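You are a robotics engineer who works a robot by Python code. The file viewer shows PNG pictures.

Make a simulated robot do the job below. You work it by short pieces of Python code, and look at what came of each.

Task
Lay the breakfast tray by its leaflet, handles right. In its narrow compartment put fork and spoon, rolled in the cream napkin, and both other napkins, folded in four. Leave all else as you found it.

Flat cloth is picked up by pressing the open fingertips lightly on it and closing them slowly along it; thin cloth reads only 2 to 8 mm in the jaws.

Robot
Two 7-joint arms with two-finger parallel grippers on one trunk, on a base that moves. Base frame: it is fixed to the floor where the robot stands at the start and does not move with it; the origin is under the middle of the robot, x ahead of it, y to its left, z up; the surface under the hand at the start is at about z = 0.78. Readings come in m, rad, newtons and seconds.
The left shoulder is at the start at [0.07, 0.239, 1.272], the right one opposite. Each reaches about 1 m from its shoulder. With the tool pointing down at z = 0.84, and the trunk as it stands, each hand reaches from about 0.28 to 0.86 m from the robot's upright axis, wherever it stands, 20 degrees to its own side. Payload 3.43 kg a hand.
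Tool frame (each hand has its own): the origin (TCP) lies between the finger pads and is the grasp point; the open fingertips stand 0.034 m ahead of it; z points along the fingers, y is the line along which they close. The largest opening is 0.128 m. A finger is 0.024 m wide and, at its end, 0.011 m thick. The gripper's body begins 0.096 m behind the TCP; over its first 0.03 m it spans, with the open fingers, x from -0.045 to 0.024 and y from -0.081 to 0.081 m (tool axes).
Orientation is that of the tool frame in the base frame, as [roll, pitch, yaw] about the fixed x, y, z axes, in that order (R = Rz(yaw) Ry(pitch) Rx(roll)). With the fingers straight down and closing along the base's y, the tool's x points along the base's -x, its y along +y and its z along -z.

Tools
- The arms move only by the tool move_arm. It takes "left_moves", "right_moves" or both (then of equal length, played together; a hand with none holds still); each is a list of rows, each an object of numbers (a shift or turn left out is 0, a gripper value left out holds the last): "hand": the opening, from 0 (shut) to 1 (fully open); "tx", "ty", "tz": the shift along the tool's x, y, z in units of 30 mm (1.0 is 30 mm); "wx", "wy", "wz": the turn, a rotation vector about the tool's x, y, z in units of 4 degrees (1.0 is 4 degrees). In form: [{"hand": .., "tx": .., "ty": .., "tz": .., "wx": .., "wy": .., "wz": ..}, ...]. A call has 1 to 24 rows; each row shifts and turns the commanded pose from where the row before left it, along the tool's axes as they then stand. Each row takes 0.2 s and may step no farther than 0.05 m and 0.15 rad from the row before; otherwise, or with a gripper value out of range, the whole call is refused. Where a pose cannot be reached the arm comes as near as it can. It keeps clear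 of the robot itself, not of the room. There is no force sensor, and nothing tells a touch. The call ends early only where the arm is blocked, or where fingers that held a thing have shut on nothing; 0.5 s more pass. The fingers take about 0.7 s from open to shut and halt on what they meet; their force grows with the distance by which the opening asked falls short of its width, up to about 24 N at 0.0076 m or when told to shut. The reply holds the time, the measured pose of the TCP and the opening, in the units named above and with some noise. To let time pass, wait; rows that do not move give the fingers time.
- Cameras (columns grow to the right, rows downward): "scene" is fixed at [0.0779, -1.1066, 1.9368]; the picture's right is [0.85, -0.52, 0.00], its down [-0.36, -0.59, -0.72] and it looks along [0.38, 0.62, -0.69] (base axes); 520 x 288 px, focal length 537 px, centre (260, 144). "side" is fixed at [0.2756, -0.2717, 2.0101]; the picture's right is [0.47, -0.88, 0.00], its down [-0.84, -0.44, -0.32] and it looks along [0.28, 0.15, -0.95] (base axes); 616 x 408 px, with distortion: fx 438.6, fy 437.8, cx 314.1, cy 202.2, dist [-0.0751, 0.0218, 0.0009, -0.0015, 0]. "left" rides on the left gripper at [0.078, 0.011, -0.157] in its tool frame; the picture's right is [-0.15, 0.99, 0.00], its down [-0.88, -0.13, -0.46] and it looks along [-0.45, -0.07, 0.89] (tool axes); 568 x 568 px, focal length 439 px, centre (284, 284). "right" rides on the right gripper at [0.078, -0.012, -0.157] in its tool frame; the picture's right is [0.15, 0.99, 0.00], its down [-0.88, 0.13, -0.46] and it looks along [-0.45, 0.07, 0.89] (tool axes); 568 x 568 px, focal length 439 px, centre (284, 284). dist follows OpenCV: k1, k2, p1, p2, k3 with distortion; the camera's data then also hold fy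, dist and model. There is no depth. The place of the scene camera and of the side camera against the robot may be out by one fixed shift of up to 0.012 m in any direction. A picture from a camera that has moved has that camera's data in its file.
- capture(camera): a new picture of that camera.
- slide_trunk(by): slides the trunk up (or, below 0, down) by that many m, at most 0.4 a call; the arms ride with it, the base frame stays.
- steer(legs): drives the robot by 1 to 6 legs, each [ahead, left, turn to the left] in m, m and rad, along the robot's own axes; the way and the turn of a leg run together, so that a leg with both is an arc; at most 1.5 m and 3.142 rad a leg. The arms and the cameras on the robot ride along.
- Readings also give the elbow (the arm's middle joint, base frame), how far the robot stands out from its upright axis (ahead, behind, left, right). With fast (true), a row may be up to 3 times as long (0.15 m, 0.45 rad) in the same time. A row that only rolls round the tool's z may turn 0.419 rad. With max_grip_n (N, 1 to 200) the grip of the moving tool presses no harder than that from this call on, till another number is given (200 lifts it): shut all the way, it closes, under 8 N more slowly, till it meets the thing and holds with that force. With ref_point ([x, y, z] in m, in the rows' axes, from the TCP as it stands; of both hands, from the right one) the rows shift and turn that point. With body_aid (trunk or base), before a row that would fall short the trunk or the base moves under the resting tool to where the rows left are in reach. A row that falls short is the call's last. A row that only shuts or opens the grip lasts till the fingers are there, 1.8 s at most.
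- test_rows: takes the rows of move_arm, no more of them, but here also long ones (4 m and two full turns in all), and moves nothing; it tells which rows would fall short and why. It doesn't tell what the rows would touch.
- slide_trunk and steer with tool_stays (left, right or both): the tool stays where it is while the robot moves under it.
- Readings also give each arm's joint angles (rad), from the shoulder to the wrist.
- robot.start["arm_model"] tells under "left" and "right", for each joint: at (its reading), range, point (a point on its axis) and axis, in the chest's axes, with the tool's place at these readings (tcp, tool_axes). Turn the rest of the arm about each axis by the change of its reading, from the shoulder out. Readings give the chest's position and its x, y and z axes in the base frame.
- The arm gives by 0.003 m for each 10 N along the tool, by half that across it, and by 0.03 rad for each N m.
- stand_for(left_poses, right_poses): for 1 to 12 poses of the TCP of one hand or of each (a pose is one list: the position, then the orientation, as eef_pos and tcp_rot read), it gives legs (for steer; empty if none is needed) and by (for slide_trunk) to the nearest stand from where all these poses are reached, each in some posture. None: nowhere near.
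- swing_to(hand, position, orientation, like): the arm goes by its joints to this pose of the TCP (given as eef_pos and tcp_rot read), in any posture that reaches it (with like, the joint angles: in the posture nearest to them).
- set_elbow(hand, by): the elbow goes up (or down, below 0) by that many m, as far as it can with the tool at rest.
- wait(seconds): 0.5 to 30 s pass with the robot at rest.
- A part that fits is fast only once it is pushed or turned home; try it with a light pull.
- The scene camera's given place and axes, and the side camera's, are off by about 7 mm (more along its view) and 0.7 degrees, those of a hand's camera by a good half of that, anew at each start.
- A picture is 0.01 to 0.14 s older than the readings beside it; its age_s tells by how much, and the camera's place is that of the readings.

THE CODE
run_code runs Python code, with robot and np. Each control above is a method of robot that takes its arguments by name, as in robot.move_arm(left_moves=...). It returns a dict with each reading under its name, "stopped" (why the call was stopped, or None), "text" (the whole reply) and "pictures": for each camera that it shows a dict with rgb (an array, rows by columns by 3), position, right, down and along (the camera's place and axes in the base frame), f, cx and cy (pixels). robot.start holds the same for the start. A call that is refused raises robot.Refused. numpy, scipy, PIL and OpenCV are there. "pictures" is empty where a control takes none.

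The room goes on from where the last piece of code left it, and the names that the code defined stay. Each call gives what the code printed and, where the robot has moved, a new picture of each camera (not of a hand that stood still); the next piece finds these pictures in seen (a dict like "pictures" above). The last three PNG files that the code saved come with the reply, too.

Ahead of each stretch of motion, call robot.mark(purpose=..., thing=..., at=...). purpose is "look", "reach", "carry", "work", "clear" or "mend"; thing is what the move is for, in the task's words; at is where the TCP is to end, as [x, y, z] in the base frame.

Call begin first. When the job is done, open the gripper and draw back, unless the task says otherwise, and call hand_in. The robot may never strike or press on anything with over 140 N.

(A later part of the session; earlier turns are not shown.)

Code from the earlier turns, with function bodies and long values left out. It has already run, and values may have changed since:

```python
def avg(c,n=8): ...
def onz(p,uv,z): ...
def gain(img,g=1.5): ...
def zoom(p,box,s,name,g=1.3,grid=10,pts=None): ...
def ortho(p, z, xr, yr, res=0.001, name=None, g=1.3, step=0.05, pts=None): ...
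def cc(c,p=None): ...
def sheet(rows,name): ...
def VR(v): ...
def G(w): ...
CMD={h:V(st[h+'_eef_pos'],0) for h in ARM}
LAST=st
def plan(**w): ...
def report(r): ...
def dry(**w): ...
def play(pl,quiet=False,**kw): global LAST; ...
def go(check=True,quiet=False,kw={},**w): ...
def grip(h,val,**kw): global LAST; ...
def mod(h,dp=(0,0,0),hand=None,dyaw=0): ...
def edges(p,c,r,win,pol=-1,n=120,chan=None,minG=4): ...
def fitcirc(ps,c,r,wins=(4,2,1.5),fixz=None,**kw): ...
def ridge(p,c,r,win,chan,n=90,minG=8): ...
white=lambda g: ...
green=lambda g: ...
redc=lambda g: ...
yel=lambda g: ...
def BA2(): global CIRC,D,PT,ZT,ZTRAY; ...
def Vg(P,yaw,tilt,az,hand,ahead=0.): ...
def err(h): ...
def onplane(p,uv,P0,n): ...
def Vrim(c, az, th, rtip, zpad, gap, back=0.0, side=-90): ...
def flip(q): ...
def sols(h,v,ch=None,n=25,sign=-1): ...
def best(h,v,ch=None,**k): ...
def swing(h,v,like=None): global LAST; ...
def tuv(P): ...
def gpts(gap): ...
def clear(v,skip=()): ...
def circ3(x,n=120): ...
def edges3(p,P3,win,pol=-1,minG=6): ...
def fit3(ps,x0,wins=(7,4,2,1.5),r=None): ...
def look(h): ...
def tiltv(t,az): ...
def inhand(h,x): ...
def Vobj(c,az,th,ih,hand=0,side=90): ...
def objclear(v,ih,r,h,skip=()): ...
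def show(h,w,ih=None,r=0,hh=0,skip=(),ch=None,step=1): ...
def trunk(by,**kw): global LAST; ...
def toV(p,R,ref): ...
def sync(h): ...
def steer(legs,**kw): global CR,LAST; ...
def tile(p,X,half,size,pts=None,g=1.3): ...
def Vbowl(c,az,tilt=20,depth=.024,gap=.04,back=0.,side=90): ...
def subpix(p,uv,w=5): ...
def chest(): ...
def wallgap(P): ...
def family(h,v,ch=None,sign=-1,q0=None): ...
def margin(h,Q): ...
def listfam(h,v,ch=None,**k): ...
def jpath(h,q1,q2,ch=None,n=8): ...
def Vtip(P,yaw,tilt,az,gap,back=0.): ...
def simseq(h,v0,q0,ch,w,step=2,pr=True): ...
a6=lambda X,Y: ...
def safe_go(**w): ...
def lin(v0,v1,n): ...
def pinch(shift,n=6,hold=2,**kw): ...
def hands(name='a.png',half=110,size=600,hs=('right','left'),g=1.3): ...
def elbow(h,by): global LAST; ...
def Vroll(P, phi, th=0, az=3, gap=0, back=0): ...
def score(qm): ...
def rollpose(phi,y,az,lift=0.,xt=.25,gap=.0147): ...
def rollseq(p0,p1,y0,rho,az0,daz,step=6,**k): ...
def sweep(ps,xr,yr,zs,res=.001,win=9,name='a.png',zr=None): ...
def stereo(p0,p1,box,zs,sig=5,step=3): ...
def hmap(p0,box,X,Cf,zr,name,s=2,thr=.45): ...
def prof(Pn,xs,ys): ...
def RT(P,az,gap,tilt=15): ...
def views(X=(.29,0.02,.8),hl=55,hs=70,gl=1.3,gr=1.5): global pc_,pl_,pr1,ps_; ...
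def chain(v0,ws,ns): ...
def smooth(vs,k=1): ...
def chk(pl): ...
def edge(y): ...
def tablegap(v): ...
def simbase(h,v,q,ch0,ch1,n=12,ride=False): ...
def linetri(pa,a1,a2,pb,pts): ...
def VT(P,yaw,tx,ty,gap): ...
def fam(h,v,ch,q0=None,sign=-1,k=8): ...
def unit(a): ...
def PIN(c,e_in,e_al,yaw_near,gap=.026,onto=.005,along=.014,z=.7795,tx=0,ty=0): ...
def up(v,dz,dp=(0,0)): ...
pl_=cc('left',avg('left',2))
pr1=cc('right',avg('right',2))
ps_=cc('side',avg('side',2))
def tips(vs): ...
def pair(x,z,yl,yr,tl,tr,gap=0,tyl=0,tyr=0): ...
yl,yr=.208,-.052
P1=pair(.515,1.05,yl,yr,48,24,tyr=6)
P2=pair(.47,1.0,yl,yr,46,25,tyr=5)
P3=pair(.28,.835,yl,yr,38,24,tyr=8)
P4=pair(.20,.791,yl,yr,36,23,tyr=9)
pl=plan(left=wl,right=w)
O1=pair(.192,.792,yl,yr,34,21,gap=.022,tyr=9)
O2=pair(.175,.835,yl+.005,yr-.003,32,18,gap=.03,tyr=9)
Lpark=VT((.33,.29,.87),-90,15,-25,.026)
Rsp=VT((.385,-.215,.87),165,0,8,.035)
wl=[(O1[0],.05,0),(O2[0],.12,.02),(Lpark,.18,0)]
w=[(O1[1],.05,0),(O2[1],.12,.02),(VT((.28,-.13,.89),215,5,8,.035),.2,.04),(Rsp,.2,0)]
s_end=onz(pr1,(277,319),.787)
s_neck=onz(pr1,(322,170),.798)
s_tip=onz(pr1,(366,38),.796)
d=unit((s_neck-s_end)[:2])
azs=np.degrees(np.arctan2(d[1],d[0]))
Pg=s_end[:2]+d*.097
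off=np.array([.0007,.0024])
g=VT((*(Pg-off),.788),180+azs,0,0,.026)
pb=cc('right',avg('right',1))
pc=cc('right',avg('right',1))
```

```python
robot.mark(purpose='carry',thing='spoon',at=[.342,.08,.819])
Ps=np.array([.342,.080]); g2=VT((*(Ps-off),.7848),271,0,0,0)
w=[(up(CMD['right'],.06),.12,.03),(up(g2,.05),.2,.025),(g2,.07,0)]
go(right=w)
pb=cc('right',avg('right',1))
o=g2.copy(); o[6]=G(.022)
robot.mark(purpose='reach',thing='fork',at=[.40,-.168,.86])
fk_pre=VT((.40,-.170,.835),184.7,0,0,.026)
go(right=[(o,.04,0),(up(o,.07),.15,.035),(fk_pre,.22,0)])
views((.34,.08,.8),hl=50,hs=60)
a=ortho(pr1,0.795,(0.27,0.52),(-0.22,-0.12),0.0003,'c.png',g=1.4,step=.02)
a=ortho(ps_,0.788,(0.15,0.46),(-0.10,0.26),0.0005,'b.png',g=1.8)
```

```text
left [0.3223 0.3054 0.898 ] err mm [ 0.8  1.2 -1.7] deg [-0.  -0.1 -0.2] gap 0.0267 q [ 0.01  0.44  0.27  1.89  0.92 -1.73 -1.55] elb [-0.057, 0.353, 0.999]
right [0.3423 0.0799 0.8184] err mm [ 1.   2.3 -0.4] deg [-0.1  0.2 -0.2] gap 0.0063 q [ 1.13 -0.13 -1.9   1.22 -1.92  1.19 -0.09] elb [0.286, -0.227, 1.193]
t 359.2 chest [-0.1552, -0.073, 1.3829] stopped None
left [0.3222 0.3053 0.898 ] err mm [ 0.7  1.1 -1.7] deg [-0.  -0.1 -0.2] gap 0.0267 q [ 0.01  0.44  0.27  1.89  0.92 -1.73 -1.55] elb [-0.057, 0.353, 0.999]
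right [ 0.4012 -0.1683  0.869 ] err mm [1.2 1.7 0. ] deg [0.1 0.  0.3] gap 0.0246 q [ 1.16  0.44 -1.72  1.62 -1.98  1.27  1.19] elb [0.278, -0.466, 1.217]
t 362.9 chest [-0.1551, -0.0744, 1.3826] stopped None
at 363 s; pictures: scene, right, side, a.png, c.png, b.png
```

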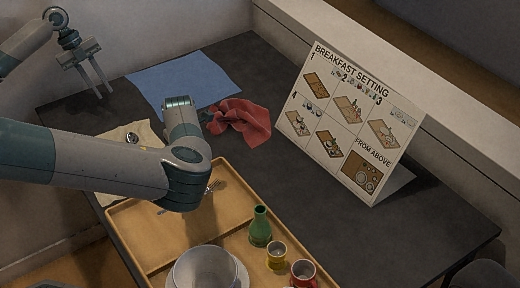

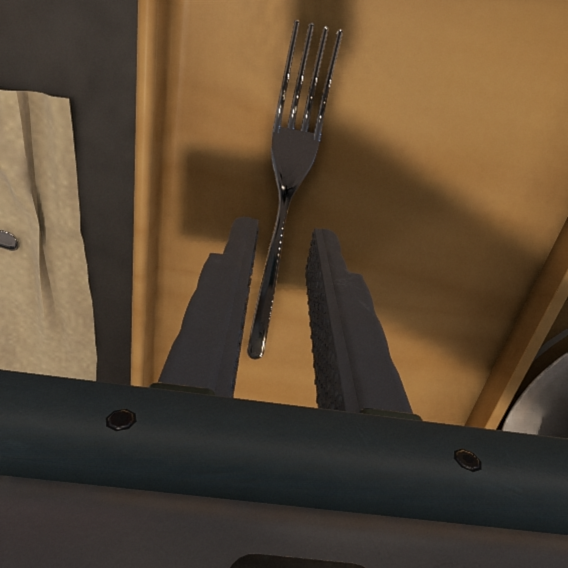

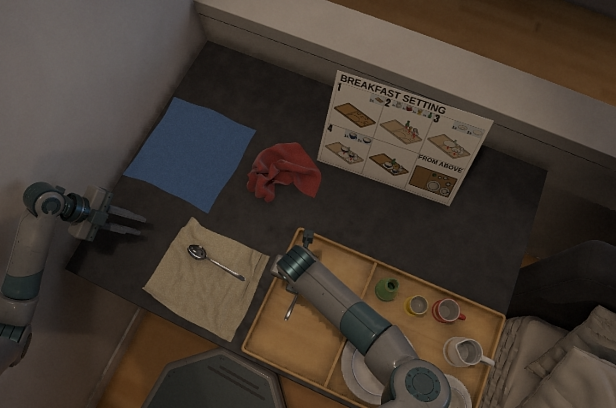

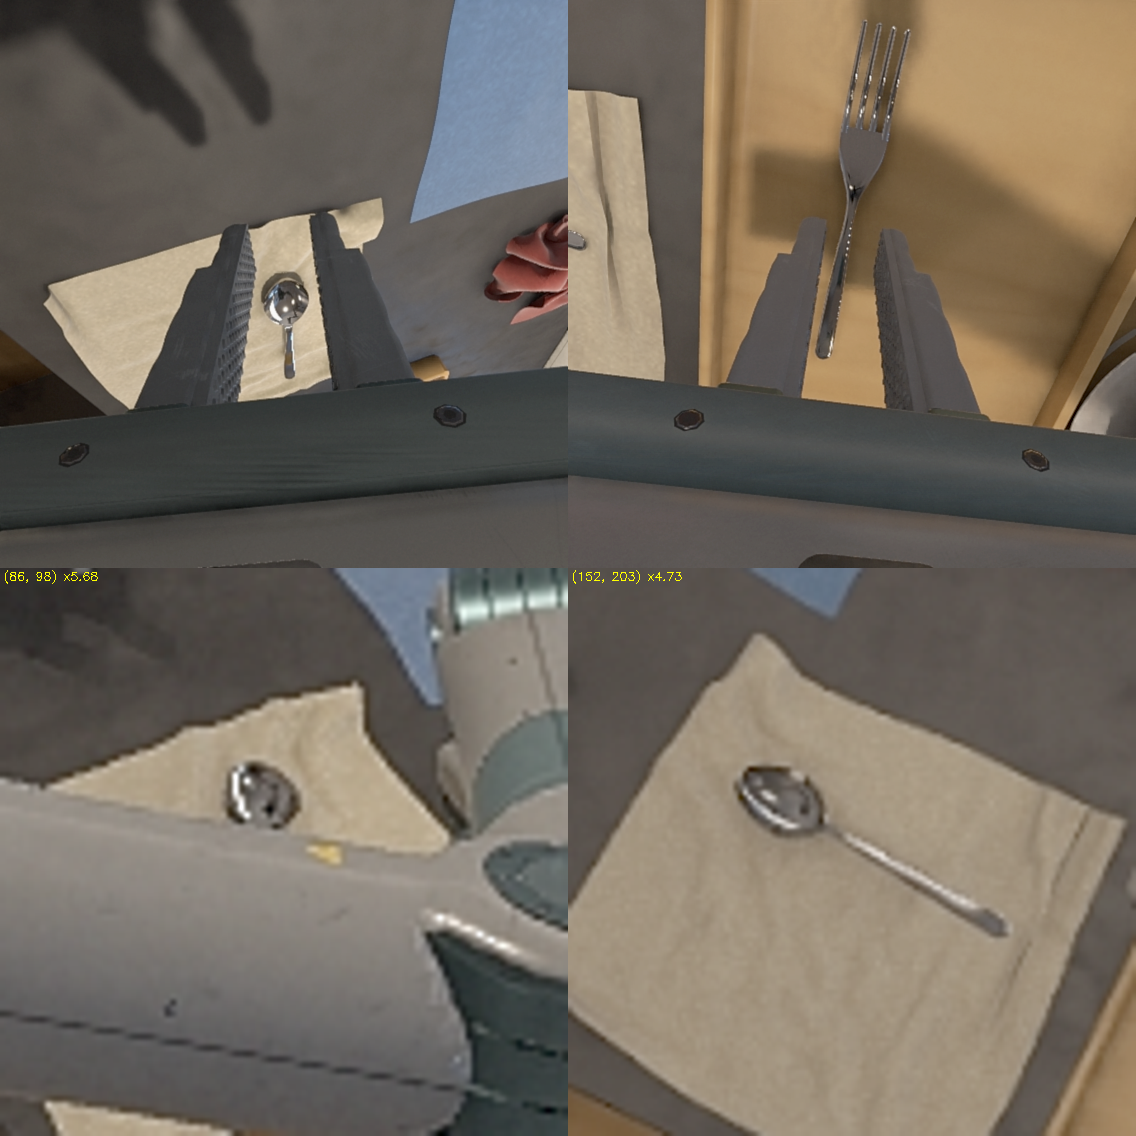

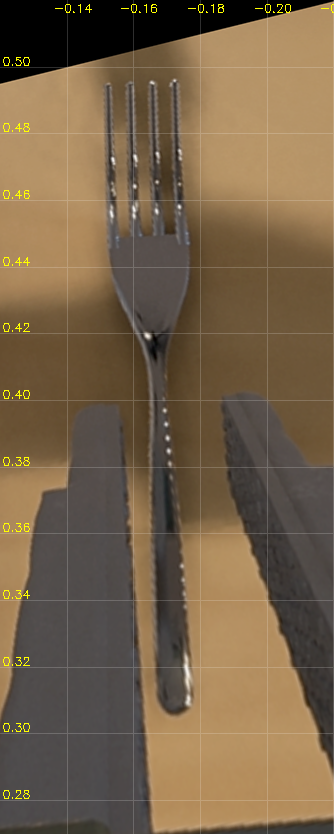

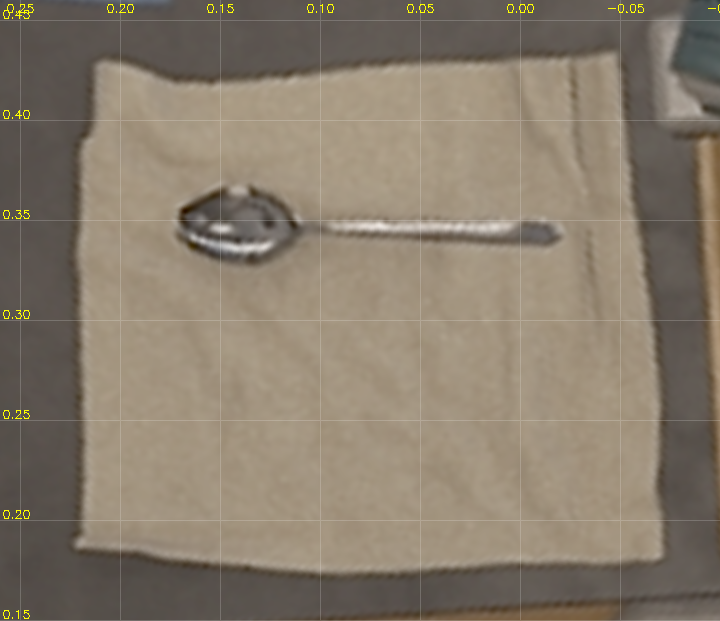

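```python
# pc: picture at the spoon grasp, pr1: now
Lf=linetri(pr1,(286,200),(256,350),pc,[(148,215),(160,243),(175,278),(195,322)]); print(Lf.round(4))
print(onz(pr1,(256,358),.787),onz(pr1,(319,25),.802))
```

```text
[[ 0.4161 -0.1674  0.7949]
 [ 0.4024 -0.1682  0.7946]
 [ 0.3839 -0.1691  0.7941]
 [ 0.3575 -0.1706  0.7922]]
[ 0.30048217 -0.17491936  0.787     ] [ 0.49499883 -0.16207796  0.802     ]
at 363 s; pictures: none, as the robot has not moved
```

```python
g=VT((.400-.001,-.1683-.002,.7895),183.5,0,0,.022)
go(right=[(g,.07,0)],quiet=True)
print(err('right')); grip('right',0,max_grip_n=6)
assert LAST['right_finger_gap']>.004
robot.mark(purpose='carry',thing='fork',at=[.345,.082,.829])
Pf=np.array([.3445,.083]); g2=VT((*(Pf-off),.7955),269,0,0,0)
go(right=[(up(CMD['right'],.06),.12,.03),(up(g2,.055),.2,.025),(up(g2,.014),.08,0)])
views((.34,.08,.8),hl=40,hs=50)
zoom(pr1,(200,0,400,300),3.4,'b.png',grid=20,g=1.5)
```

```text
[ 0.0012  0.0018 -0.0004]
gap 0.0065 None
left [0.3223 0.3054 0.8981] err mm [ 0.8  1.2 -1.6] deg [-0.  -0.1 -0.2] gap 0.0267 q [ 0.01  0.44  0.27  1.89  0.92 -1.73 -1.55] elb [-0.057, 0.353, 0.999]
right [0.3436 0.0828 0.8431] err mm [-0.2  2.2 -0.4] deg [-0.  -0.2  0.1] gap 0.0065 q [ 1.16 -0.12 -1.89  1.27 -1.91  1.22 -0.03] elb [0.294, -0.23, 1.208]
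t 369.0 chest [-0.1552, -0.073, 1.3833] stopped None
at 369 s; pictures: scene, right, side, a.png, b.png
```

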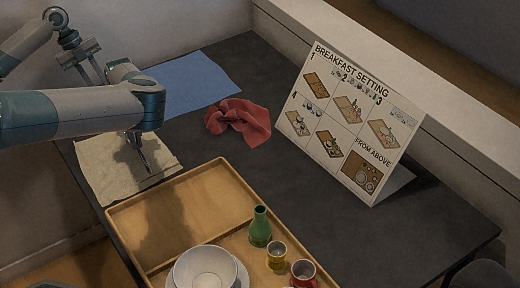

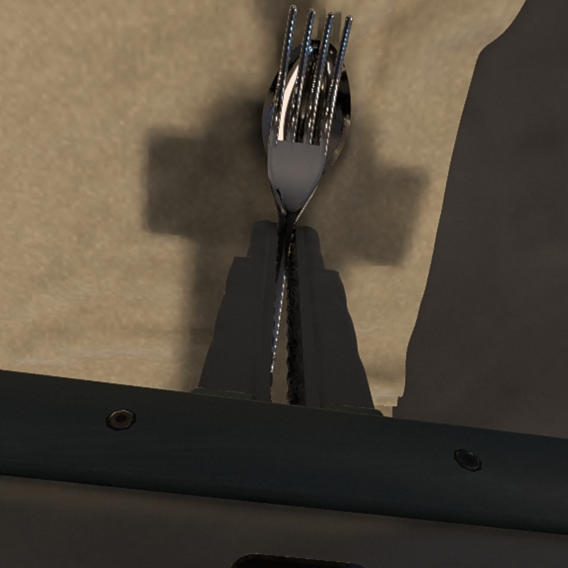

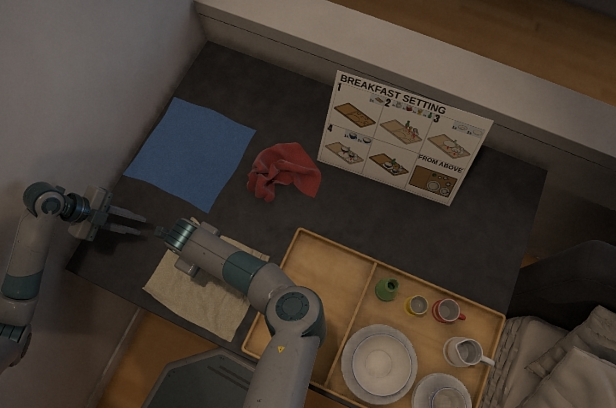

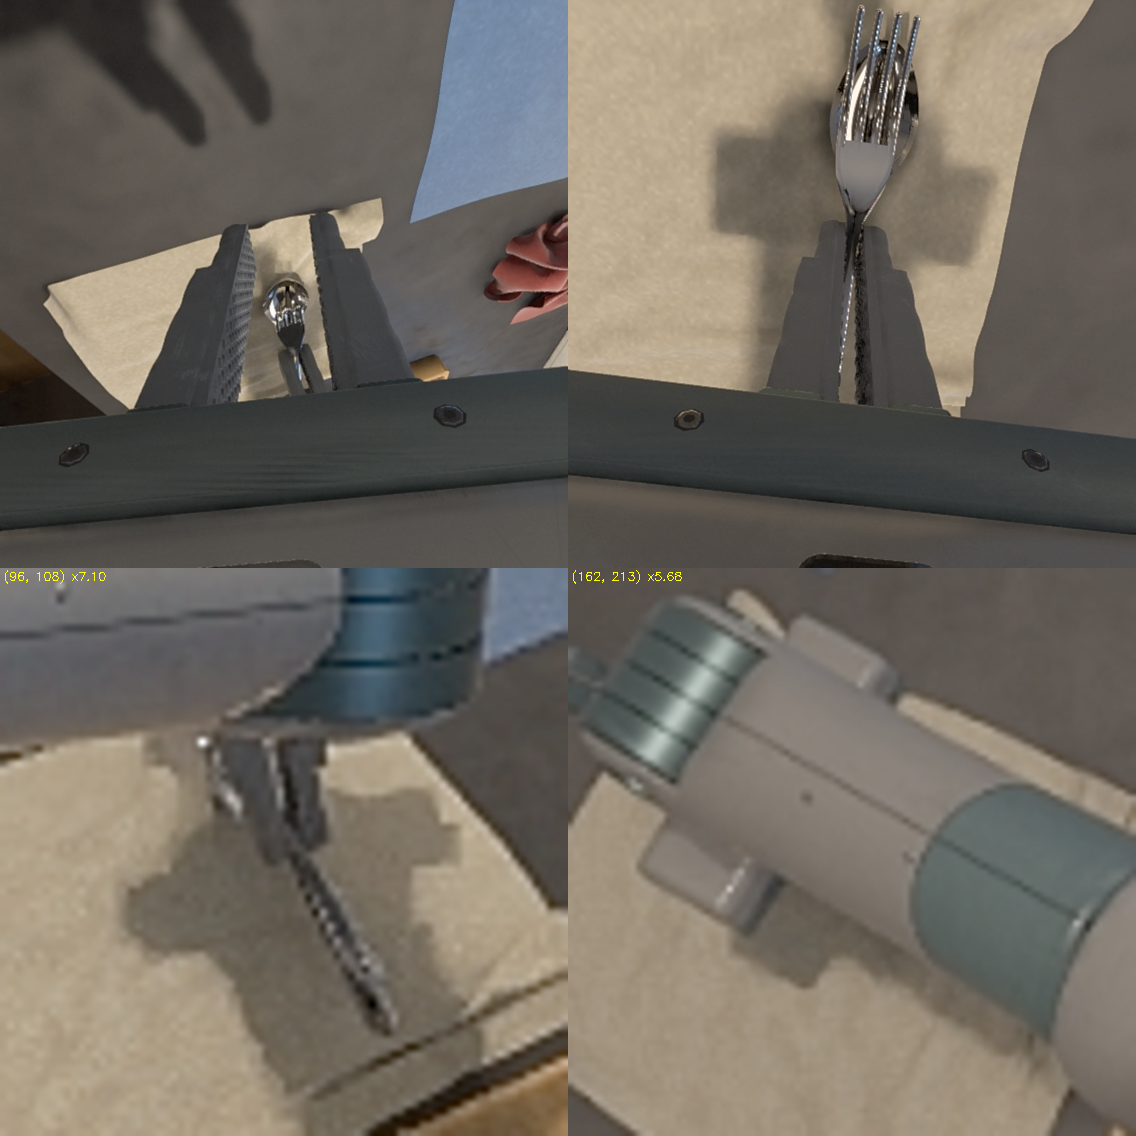

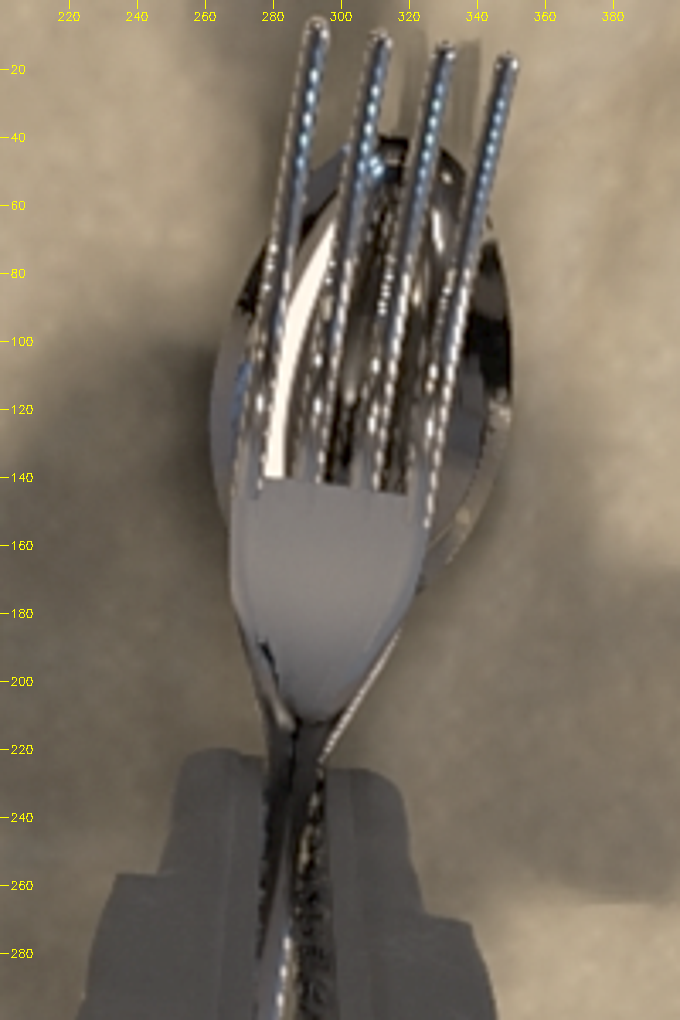

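```python
g3=VT((.3455-off[0],.092-off[1],.7945),269,0,0,0)
go(right=[(up(g3,.005),.04,.002),(g3,.025,0)])
pb=cc('right',avg('right',1)); pcs=cc('scene',avg('scene',2))
sheet([[tile(pb,(.345,.12,.795),150,600),tile(pcs,(.345,.07,.79),35,600,g=1.6)]],'a.png')
```

```text
left [0.3222 0.3054 0.8981] err mm [ 0.7  1.2 -1.6] deg [-0.  -0.1 -0.2] gap 0.0267 q [ 0.01  0.44  0.27  1.89  0.92 -1.73 -1.55] elb [-0.057, 0.353, 0.999]
right [0.3452 0.0918 0.8281] err mm [ 0.4  2.2 -0.4] deg [-0.1 -0.1  0.1] gap 0.0065 q [ 1.14 -0.16 -1.9   1.2  -1.91  1.2  -0.06] elb [0.286, -0.216, 1.199]
t 370.4 chest [-0.1553, -0.073, 1.3833] stopped None
at 371 s; pictures: scene, right, side, a.png
```

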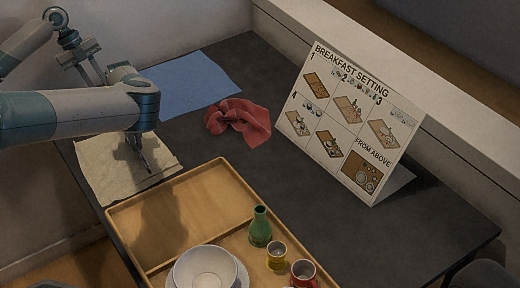

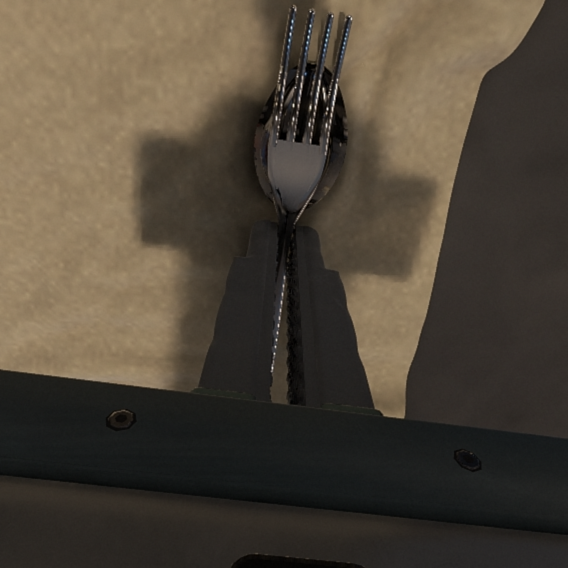

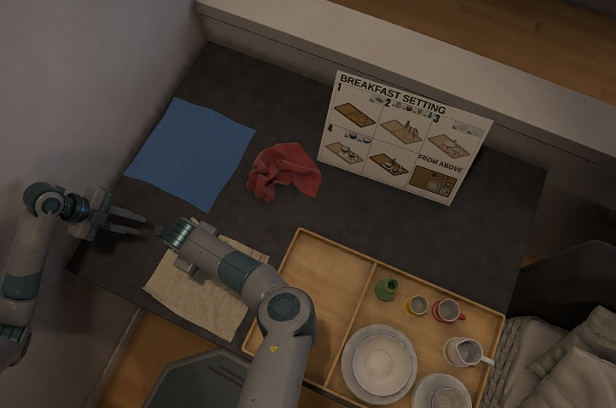

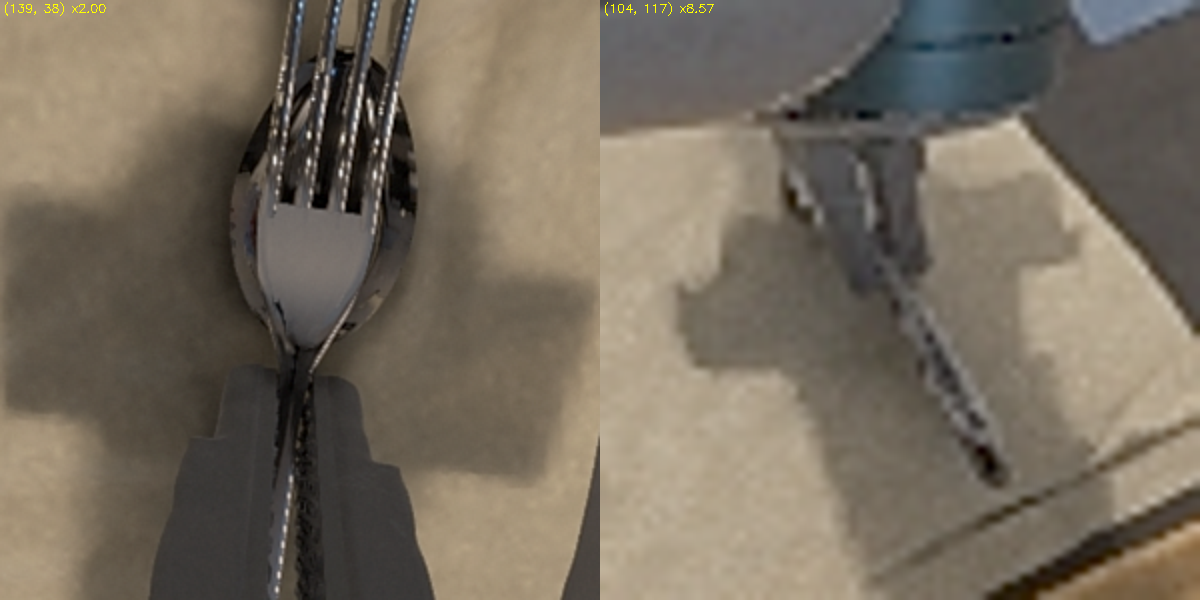

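```python
robot.mark(purpose='reach',thing='cream napkin',at=[.415,.08,.83])
o=g3.copy(); o[6]=G(.02)
vL,shL=PIN((.430,.213),(-1,0),(0,-1),-90,gap=.022,along=.014); vR,shR=PIN((.434,-.047),(-1,0),(0,1),270,gap=.022,along=.014)
go(right=[(o,.03,0),(up(o,.04),.1,0)],quiet=True)
safe_go(left=[(up(vL,.03),.12,0)],right=[(up(vR,.055,(-.02,.02)),.18,.02),(up(vR,.03),.12,0)])
views((.36,.08,.8),hl=50,hs=70)
a=ortho(pl_,0.781,(0.33,0.47),(0.12,0.26),0.0002,'b.png',g=1.6,step=.02,pts=[tips([vL])[0]])
a=ortho(pr1,0.781,(0.33,0.47),(-0.09,0.05),0.0002,'c.png',g=1.6,step=.02,pts=[tips([vR])[0]])
```

```text
ik 0.0 wall 0.116
left [0.4146 0.2002 0.8426] err mm [ 0.6  1.2 -0.9] deg [-0.1 -0.2 -0.2] gap 0.0237 q [ 0.37  0.28 -0.27  1.59  0.37 -1.87 -1.3 ] elb [0.088, 0.277, 1.009]
right [ 0.4186 -0.0314  0.8436] err mm [0.6 1.6 0.1] deg [-0.2  0.1  0.2] gap 0.0227 q [ 1.21  0.09 -1.87  1.3  -1.86  1.17 -0.25] elb [0.31, -0.321, 1.222]
t 374.4 chest [-0.154, -0.0746, 1.3823] stopped None
at 374 s; pictures: scene, right, left, side, a.png, b.png, c.png
```

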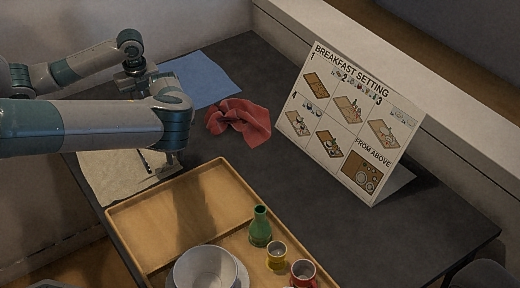

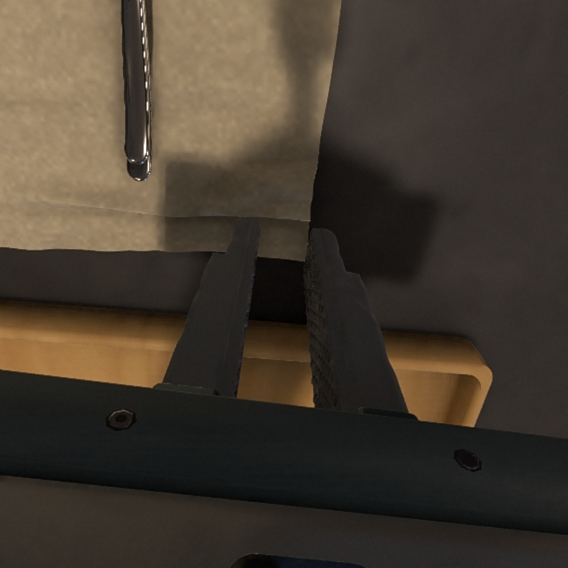

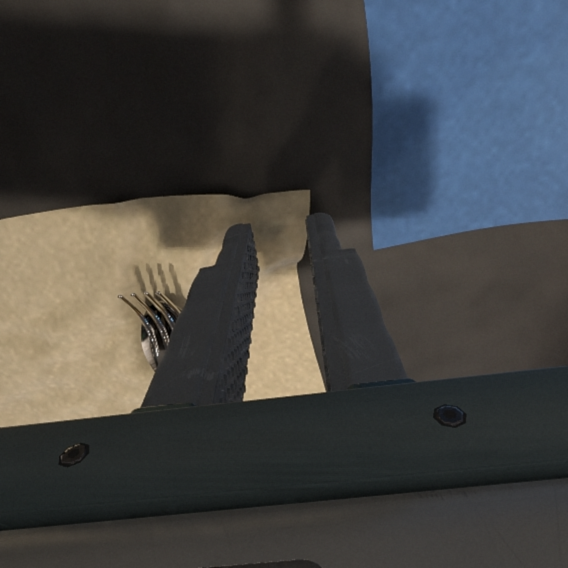

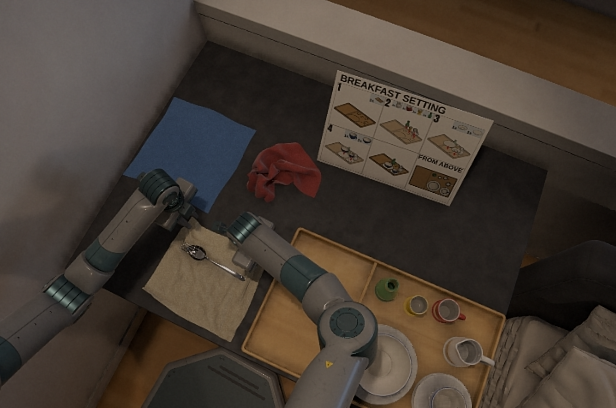

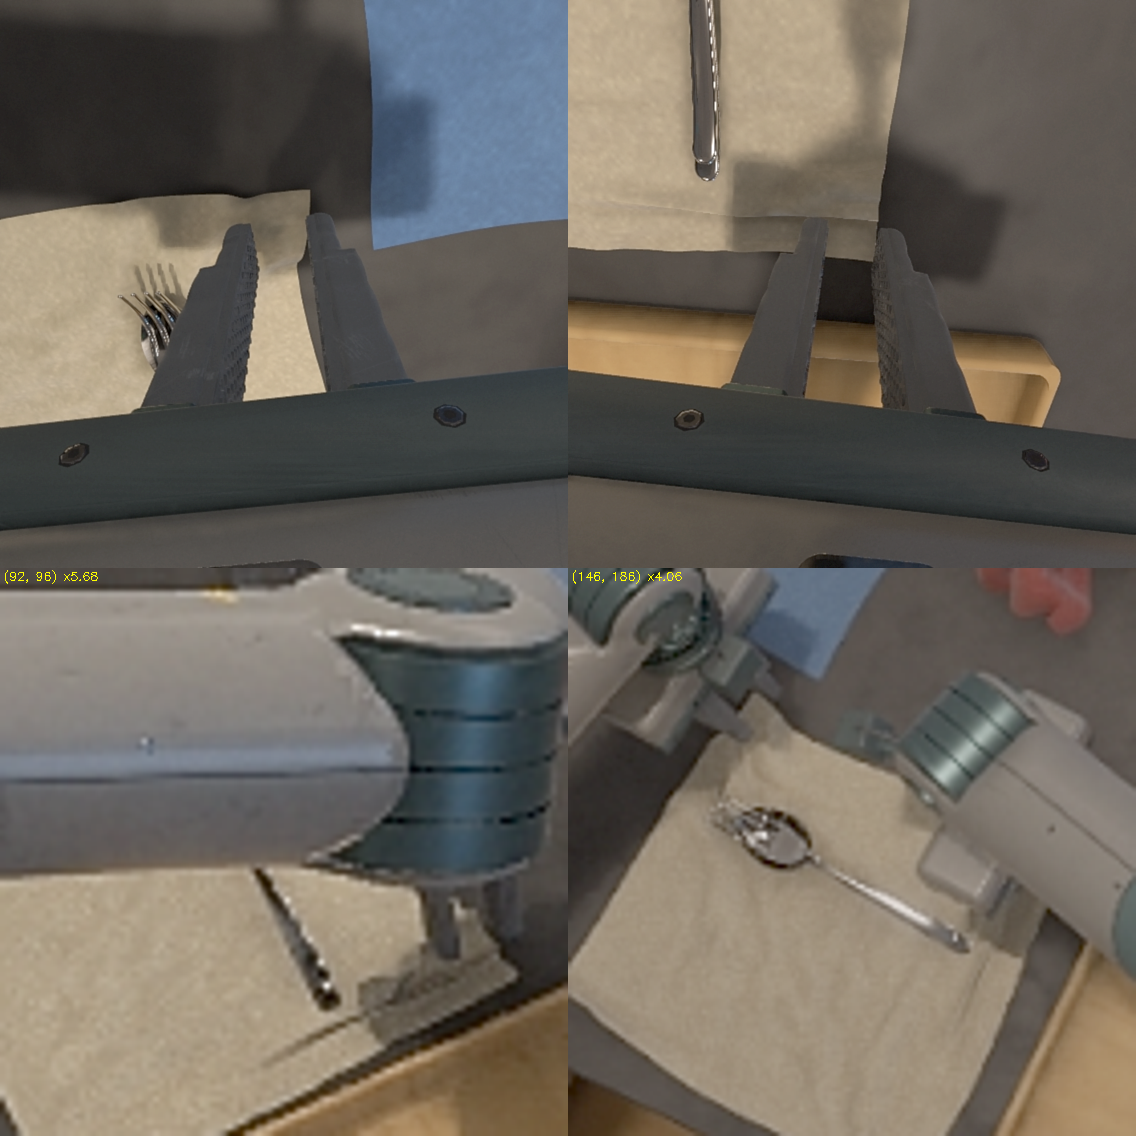

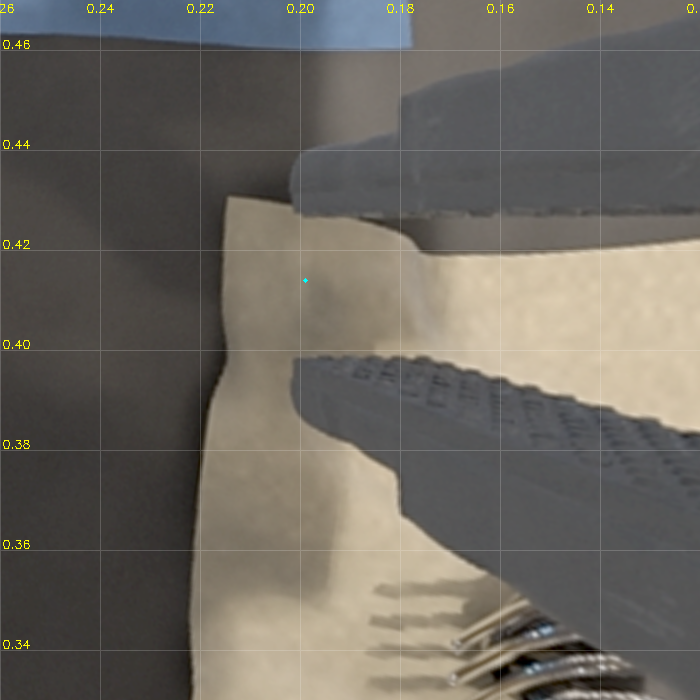

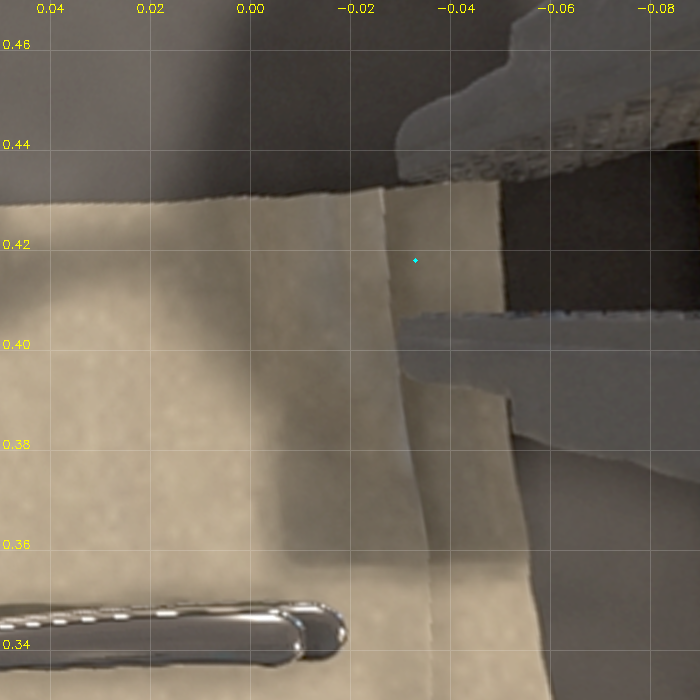

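```python
vL=VT((.4112,.1995,.7797),-90,0,0,.022); vR=VT((.4162,-.040,.7795),270,0,0,.022)
safe_go(left=[(up(vL,.006),.06,.002),(vL,.03,0)],right=[(up(vR,.006),.06,.002),(vR,.03,0)])
pinch({'left':shL,'right':shR},max_grip_n=8)
hands('a.png',half=110,size=500,hs=('left','right'))
```

```text
ik 0.0002 wall 0.204
left [0.412  0.2    0.8153] err mm [0.8 0.5 1.6] deg [-0.2 -0.1 -0.1] gap 0.0208 q [ 0.35  0.28 -0.28  1.54  0.37 -1.8  -1.31] elb [0.082, 0.276, 1.006]
right [ 0.4172 -0.038   0.8154] err mm [1.  2.  1.9] deg [ 0.2 -0.1  0.2] gap 0.0214 q [ 1.17  0.09 -1.88  1.25 -1.88  1.13 -0.27] elb [0.302, -0.321, 1.205]
t 375.8 chest [-0.1553, -0.075, 1.3825] stopped None
left [0.4036 0.1998 0.8153] err mm [2.3 0.3 1.6] deg [-0.1 -0.1 -0.2] gap 0.0021 q [ 0.34  0.29 -0.28  1.57  0.37 -1.81 -1.3 ] elb [0.074, 0.278, 1.0029]
right [ 0.408  -0.0381  0.8155] err mm [1.7 1.9 2. ] deg [-0.1 -0.2  0.2] gap 0.0023 q [ 1.18  0.09 -1.91  1.29 -1.88  1.12 -0.23] elb [0.304, -0.322, 1.209]
t 377.8 chest [-0.155, -0.075, 1.3822] stopped None
at 378 s; pictures: scene, right, left, side, a.png
```

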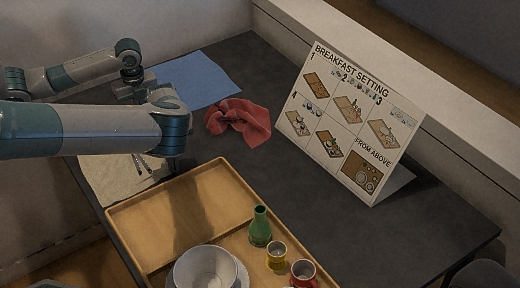

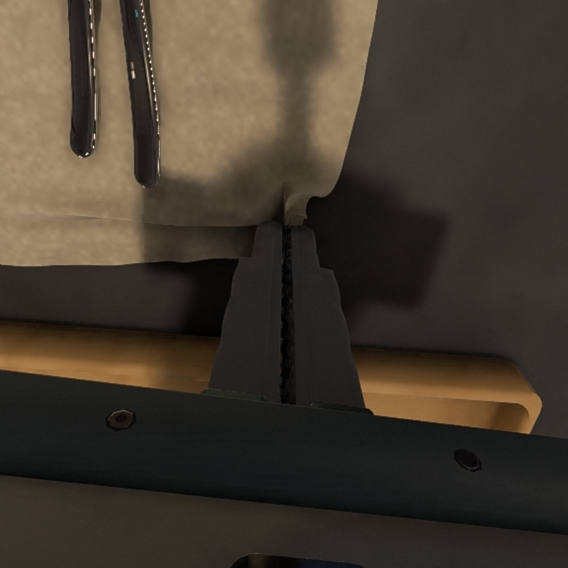

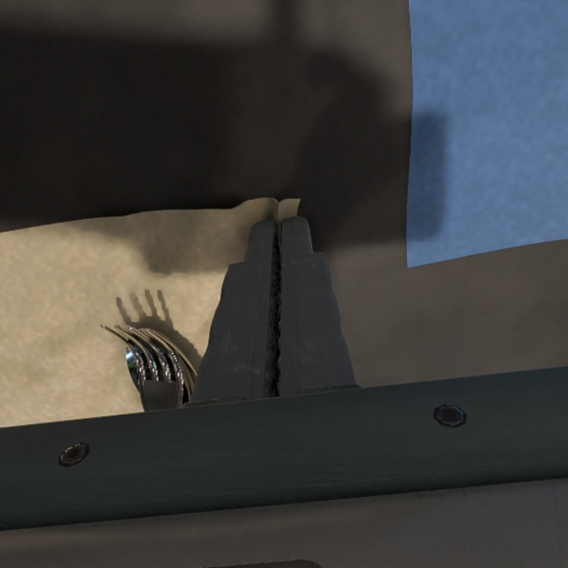

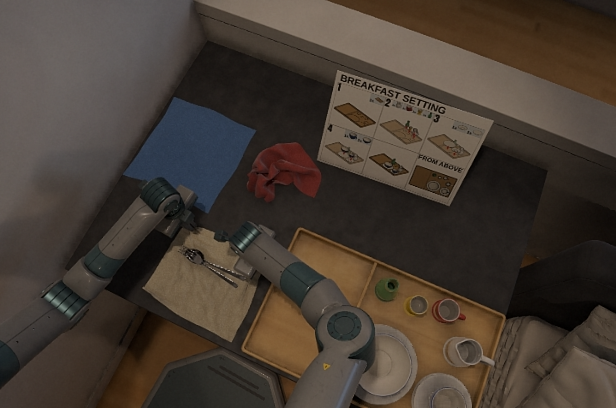

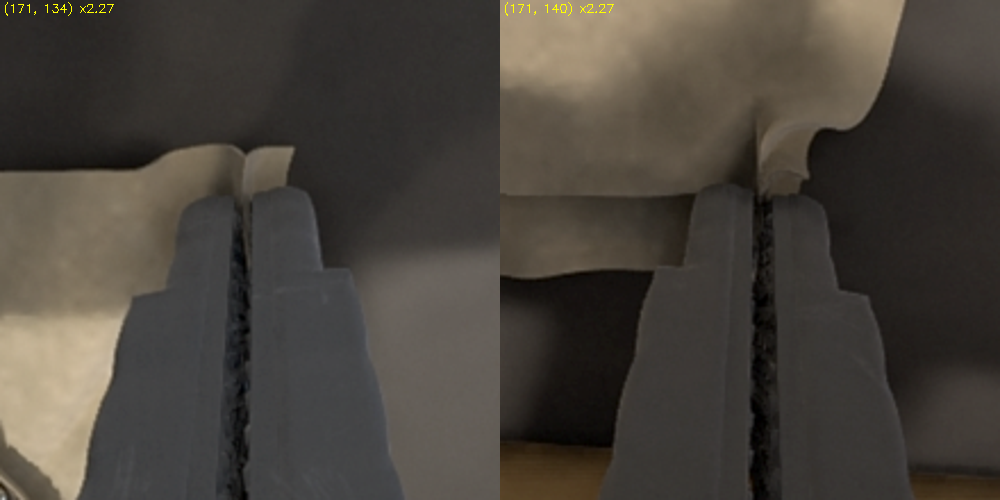

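```python
views((.33,.08,.79),hl=70,hs=80)
ortho(ps_,.78,(.12,.82),(-.4,.52),.001,'b.png',1.6,.05)
```

```text
at 378 s; pictures: a.png, b.png
```

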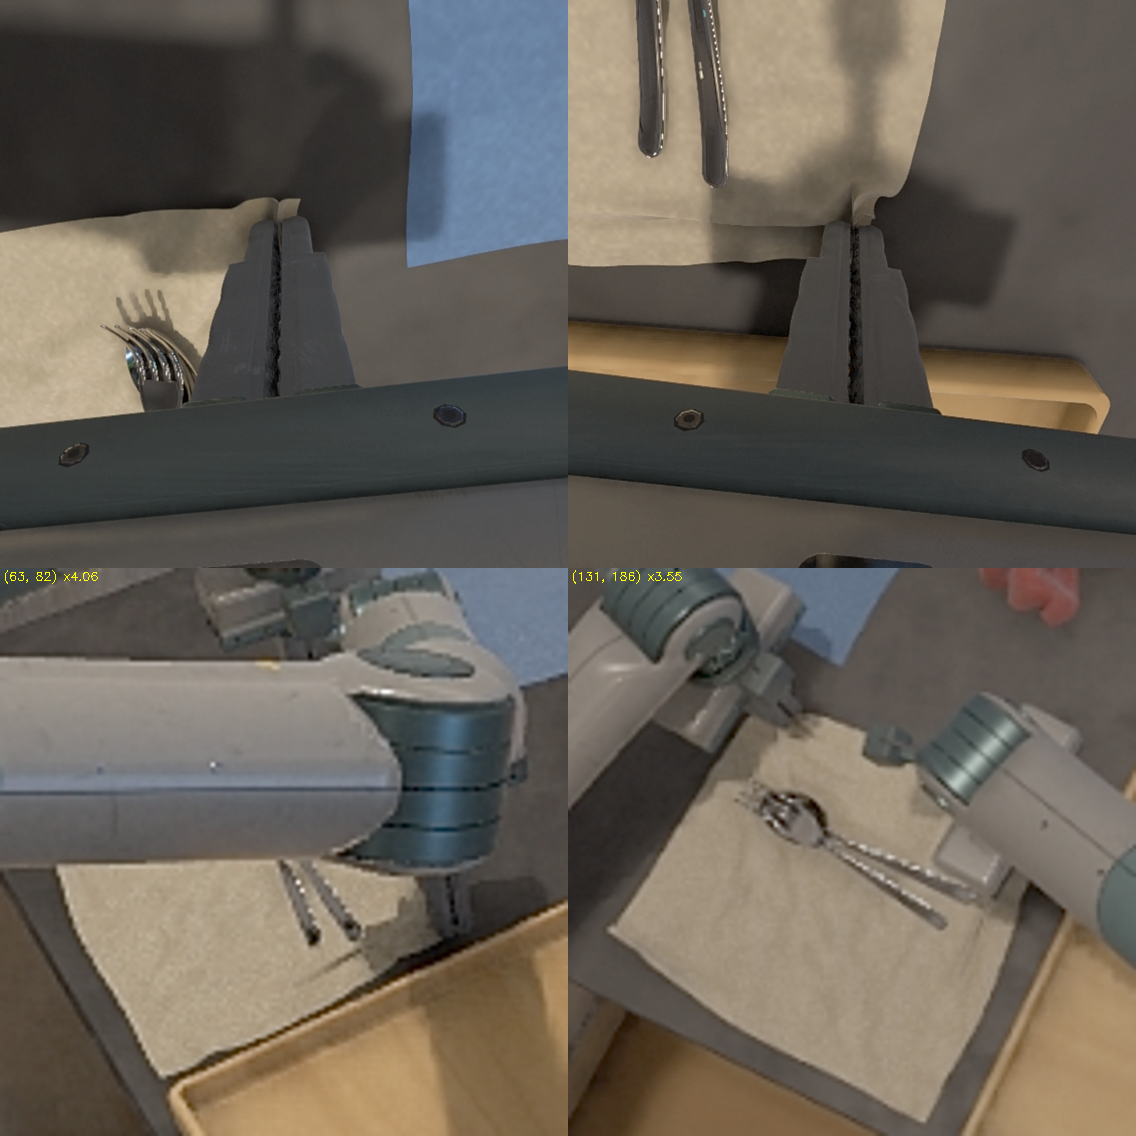

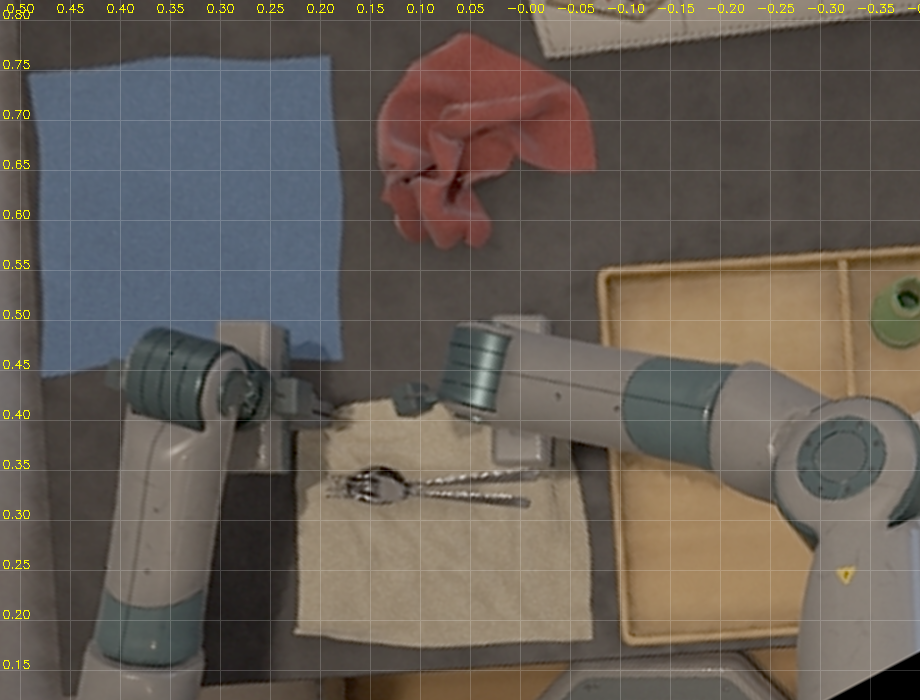

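```python
L=lambda x,y,z,t,g=0: VT((x,y,z),-90,t,0,g)
Rr=lambda x,y,z,t,g=0: VT((x,y,z),270,t,0,g)
wl=[L(.399,.200,.800,6),L(.375,.202,.820,20),L(.333,.204,.812,35)]
wr=[Rr(.402,-.040,.800,5),Rr(.368,-.040,.820,14),Rr(.318,-.040,.805,24)]
pl={'left':smooth(chain(CMD['left'],wl,[3,4,5])),'right':smooth(chain(CMD['right'],wr,[3,4,5]))}
if chk(pl):
    robot.mark(purpose='work',thing='cream napkin',at=[float(a) for a in wl[-1][:3]])
    play(pl)
    views((.33,.08,.79),hl=70,hs=80)
```

```text
every row is in reach
left ik 0.0 q [-0.2   0.37 -0.21  2.11  0.1  -1.24 -1.2 ] dq 0.08 wall 0.152 step 0.01 0.061 ('wall', 203.7, 'zf', 0.8077, 'zb', 0.8818) zb 0.8818
right ik 0.0 q [ 1.15  0.12 -2.08  1.84 -2.56  1.38  0.49] dq 0.08 wall 0.817 step 0.012 0.039 ('rim3', 32.6, 'zf', 0.7815, 'zb', 0.9095) zb 0.8977
left [0.3141 0.2044 0.8391] err mm [ 0.6  0.4 -0.8] deg [-0.1  0.  -0.1] gap 0.0021 q [-0.2   0.37 -0.2   2.11  0.1  -1.24 -1.21] elb [-0.141, 0.311, 0.983]
right [ 0.305  -0.038   0.8359] err mm [ 0.8  2.  -0.2] deg [-0.2  0.3  0.3] gap 0.0023 q [ 1.15  0.12 -2.08  1.83 -2.56  1.38  0.48] elb [0.296, -0.334, 1.192]
t 381.5 chest [-0.1559, -0.0744, 1.3829] stopped None
at 382 s; pictures: scene, right, left, side, a.png
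```

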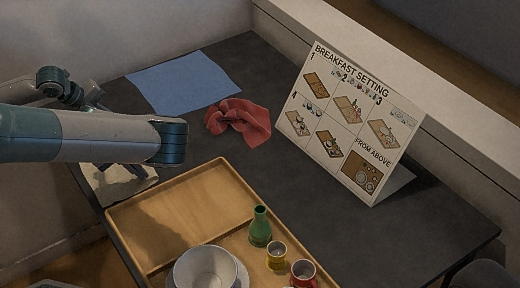

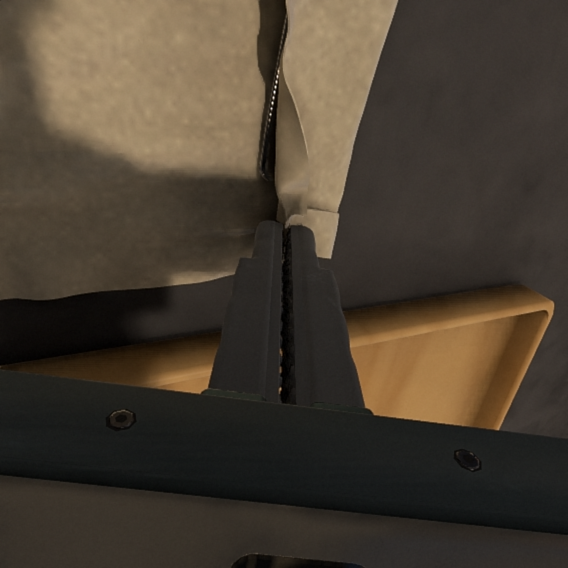

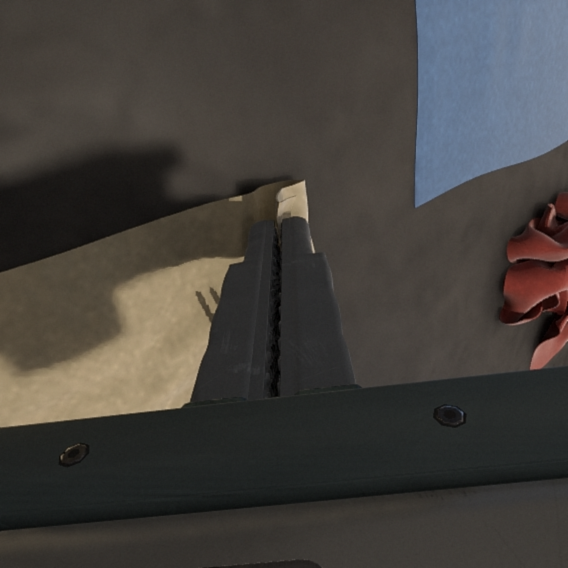

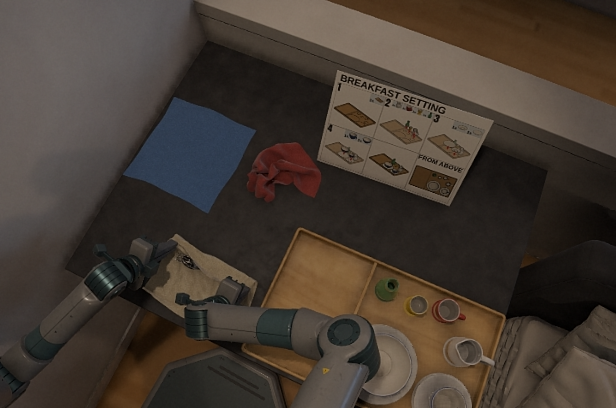

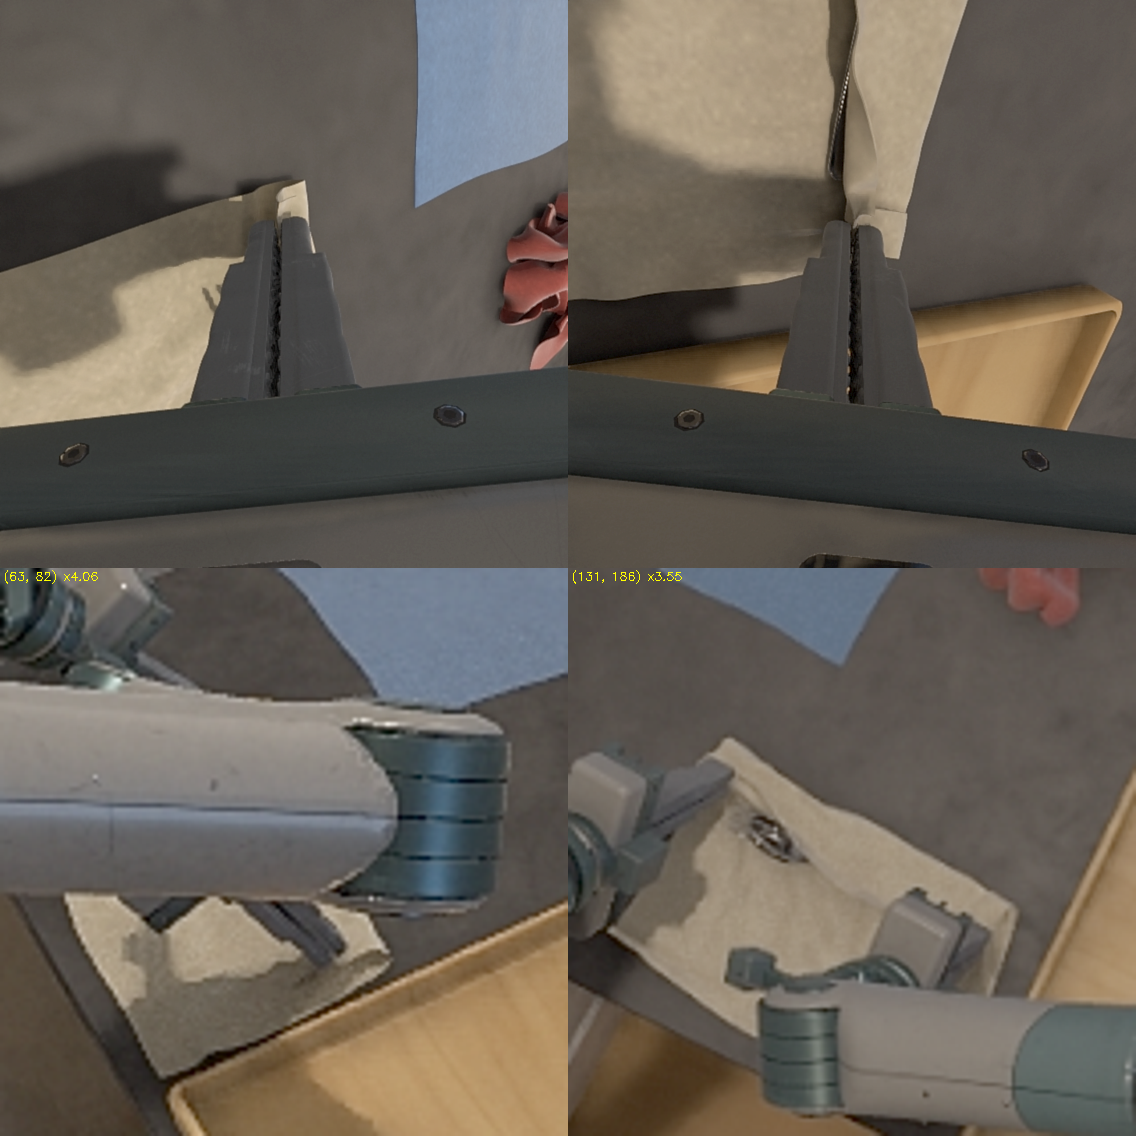

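```python
ps_=cc('side',avg('side',6))
ortho(ps_,.79,(.15,.43),(-.1,.26),.0004,'b.png',1.9,.02)
zoom(ps_,(150,222,230,302),12,'c.png',2.0,10)
```

```text
at 383 s; pictures: b.png, c.png
```

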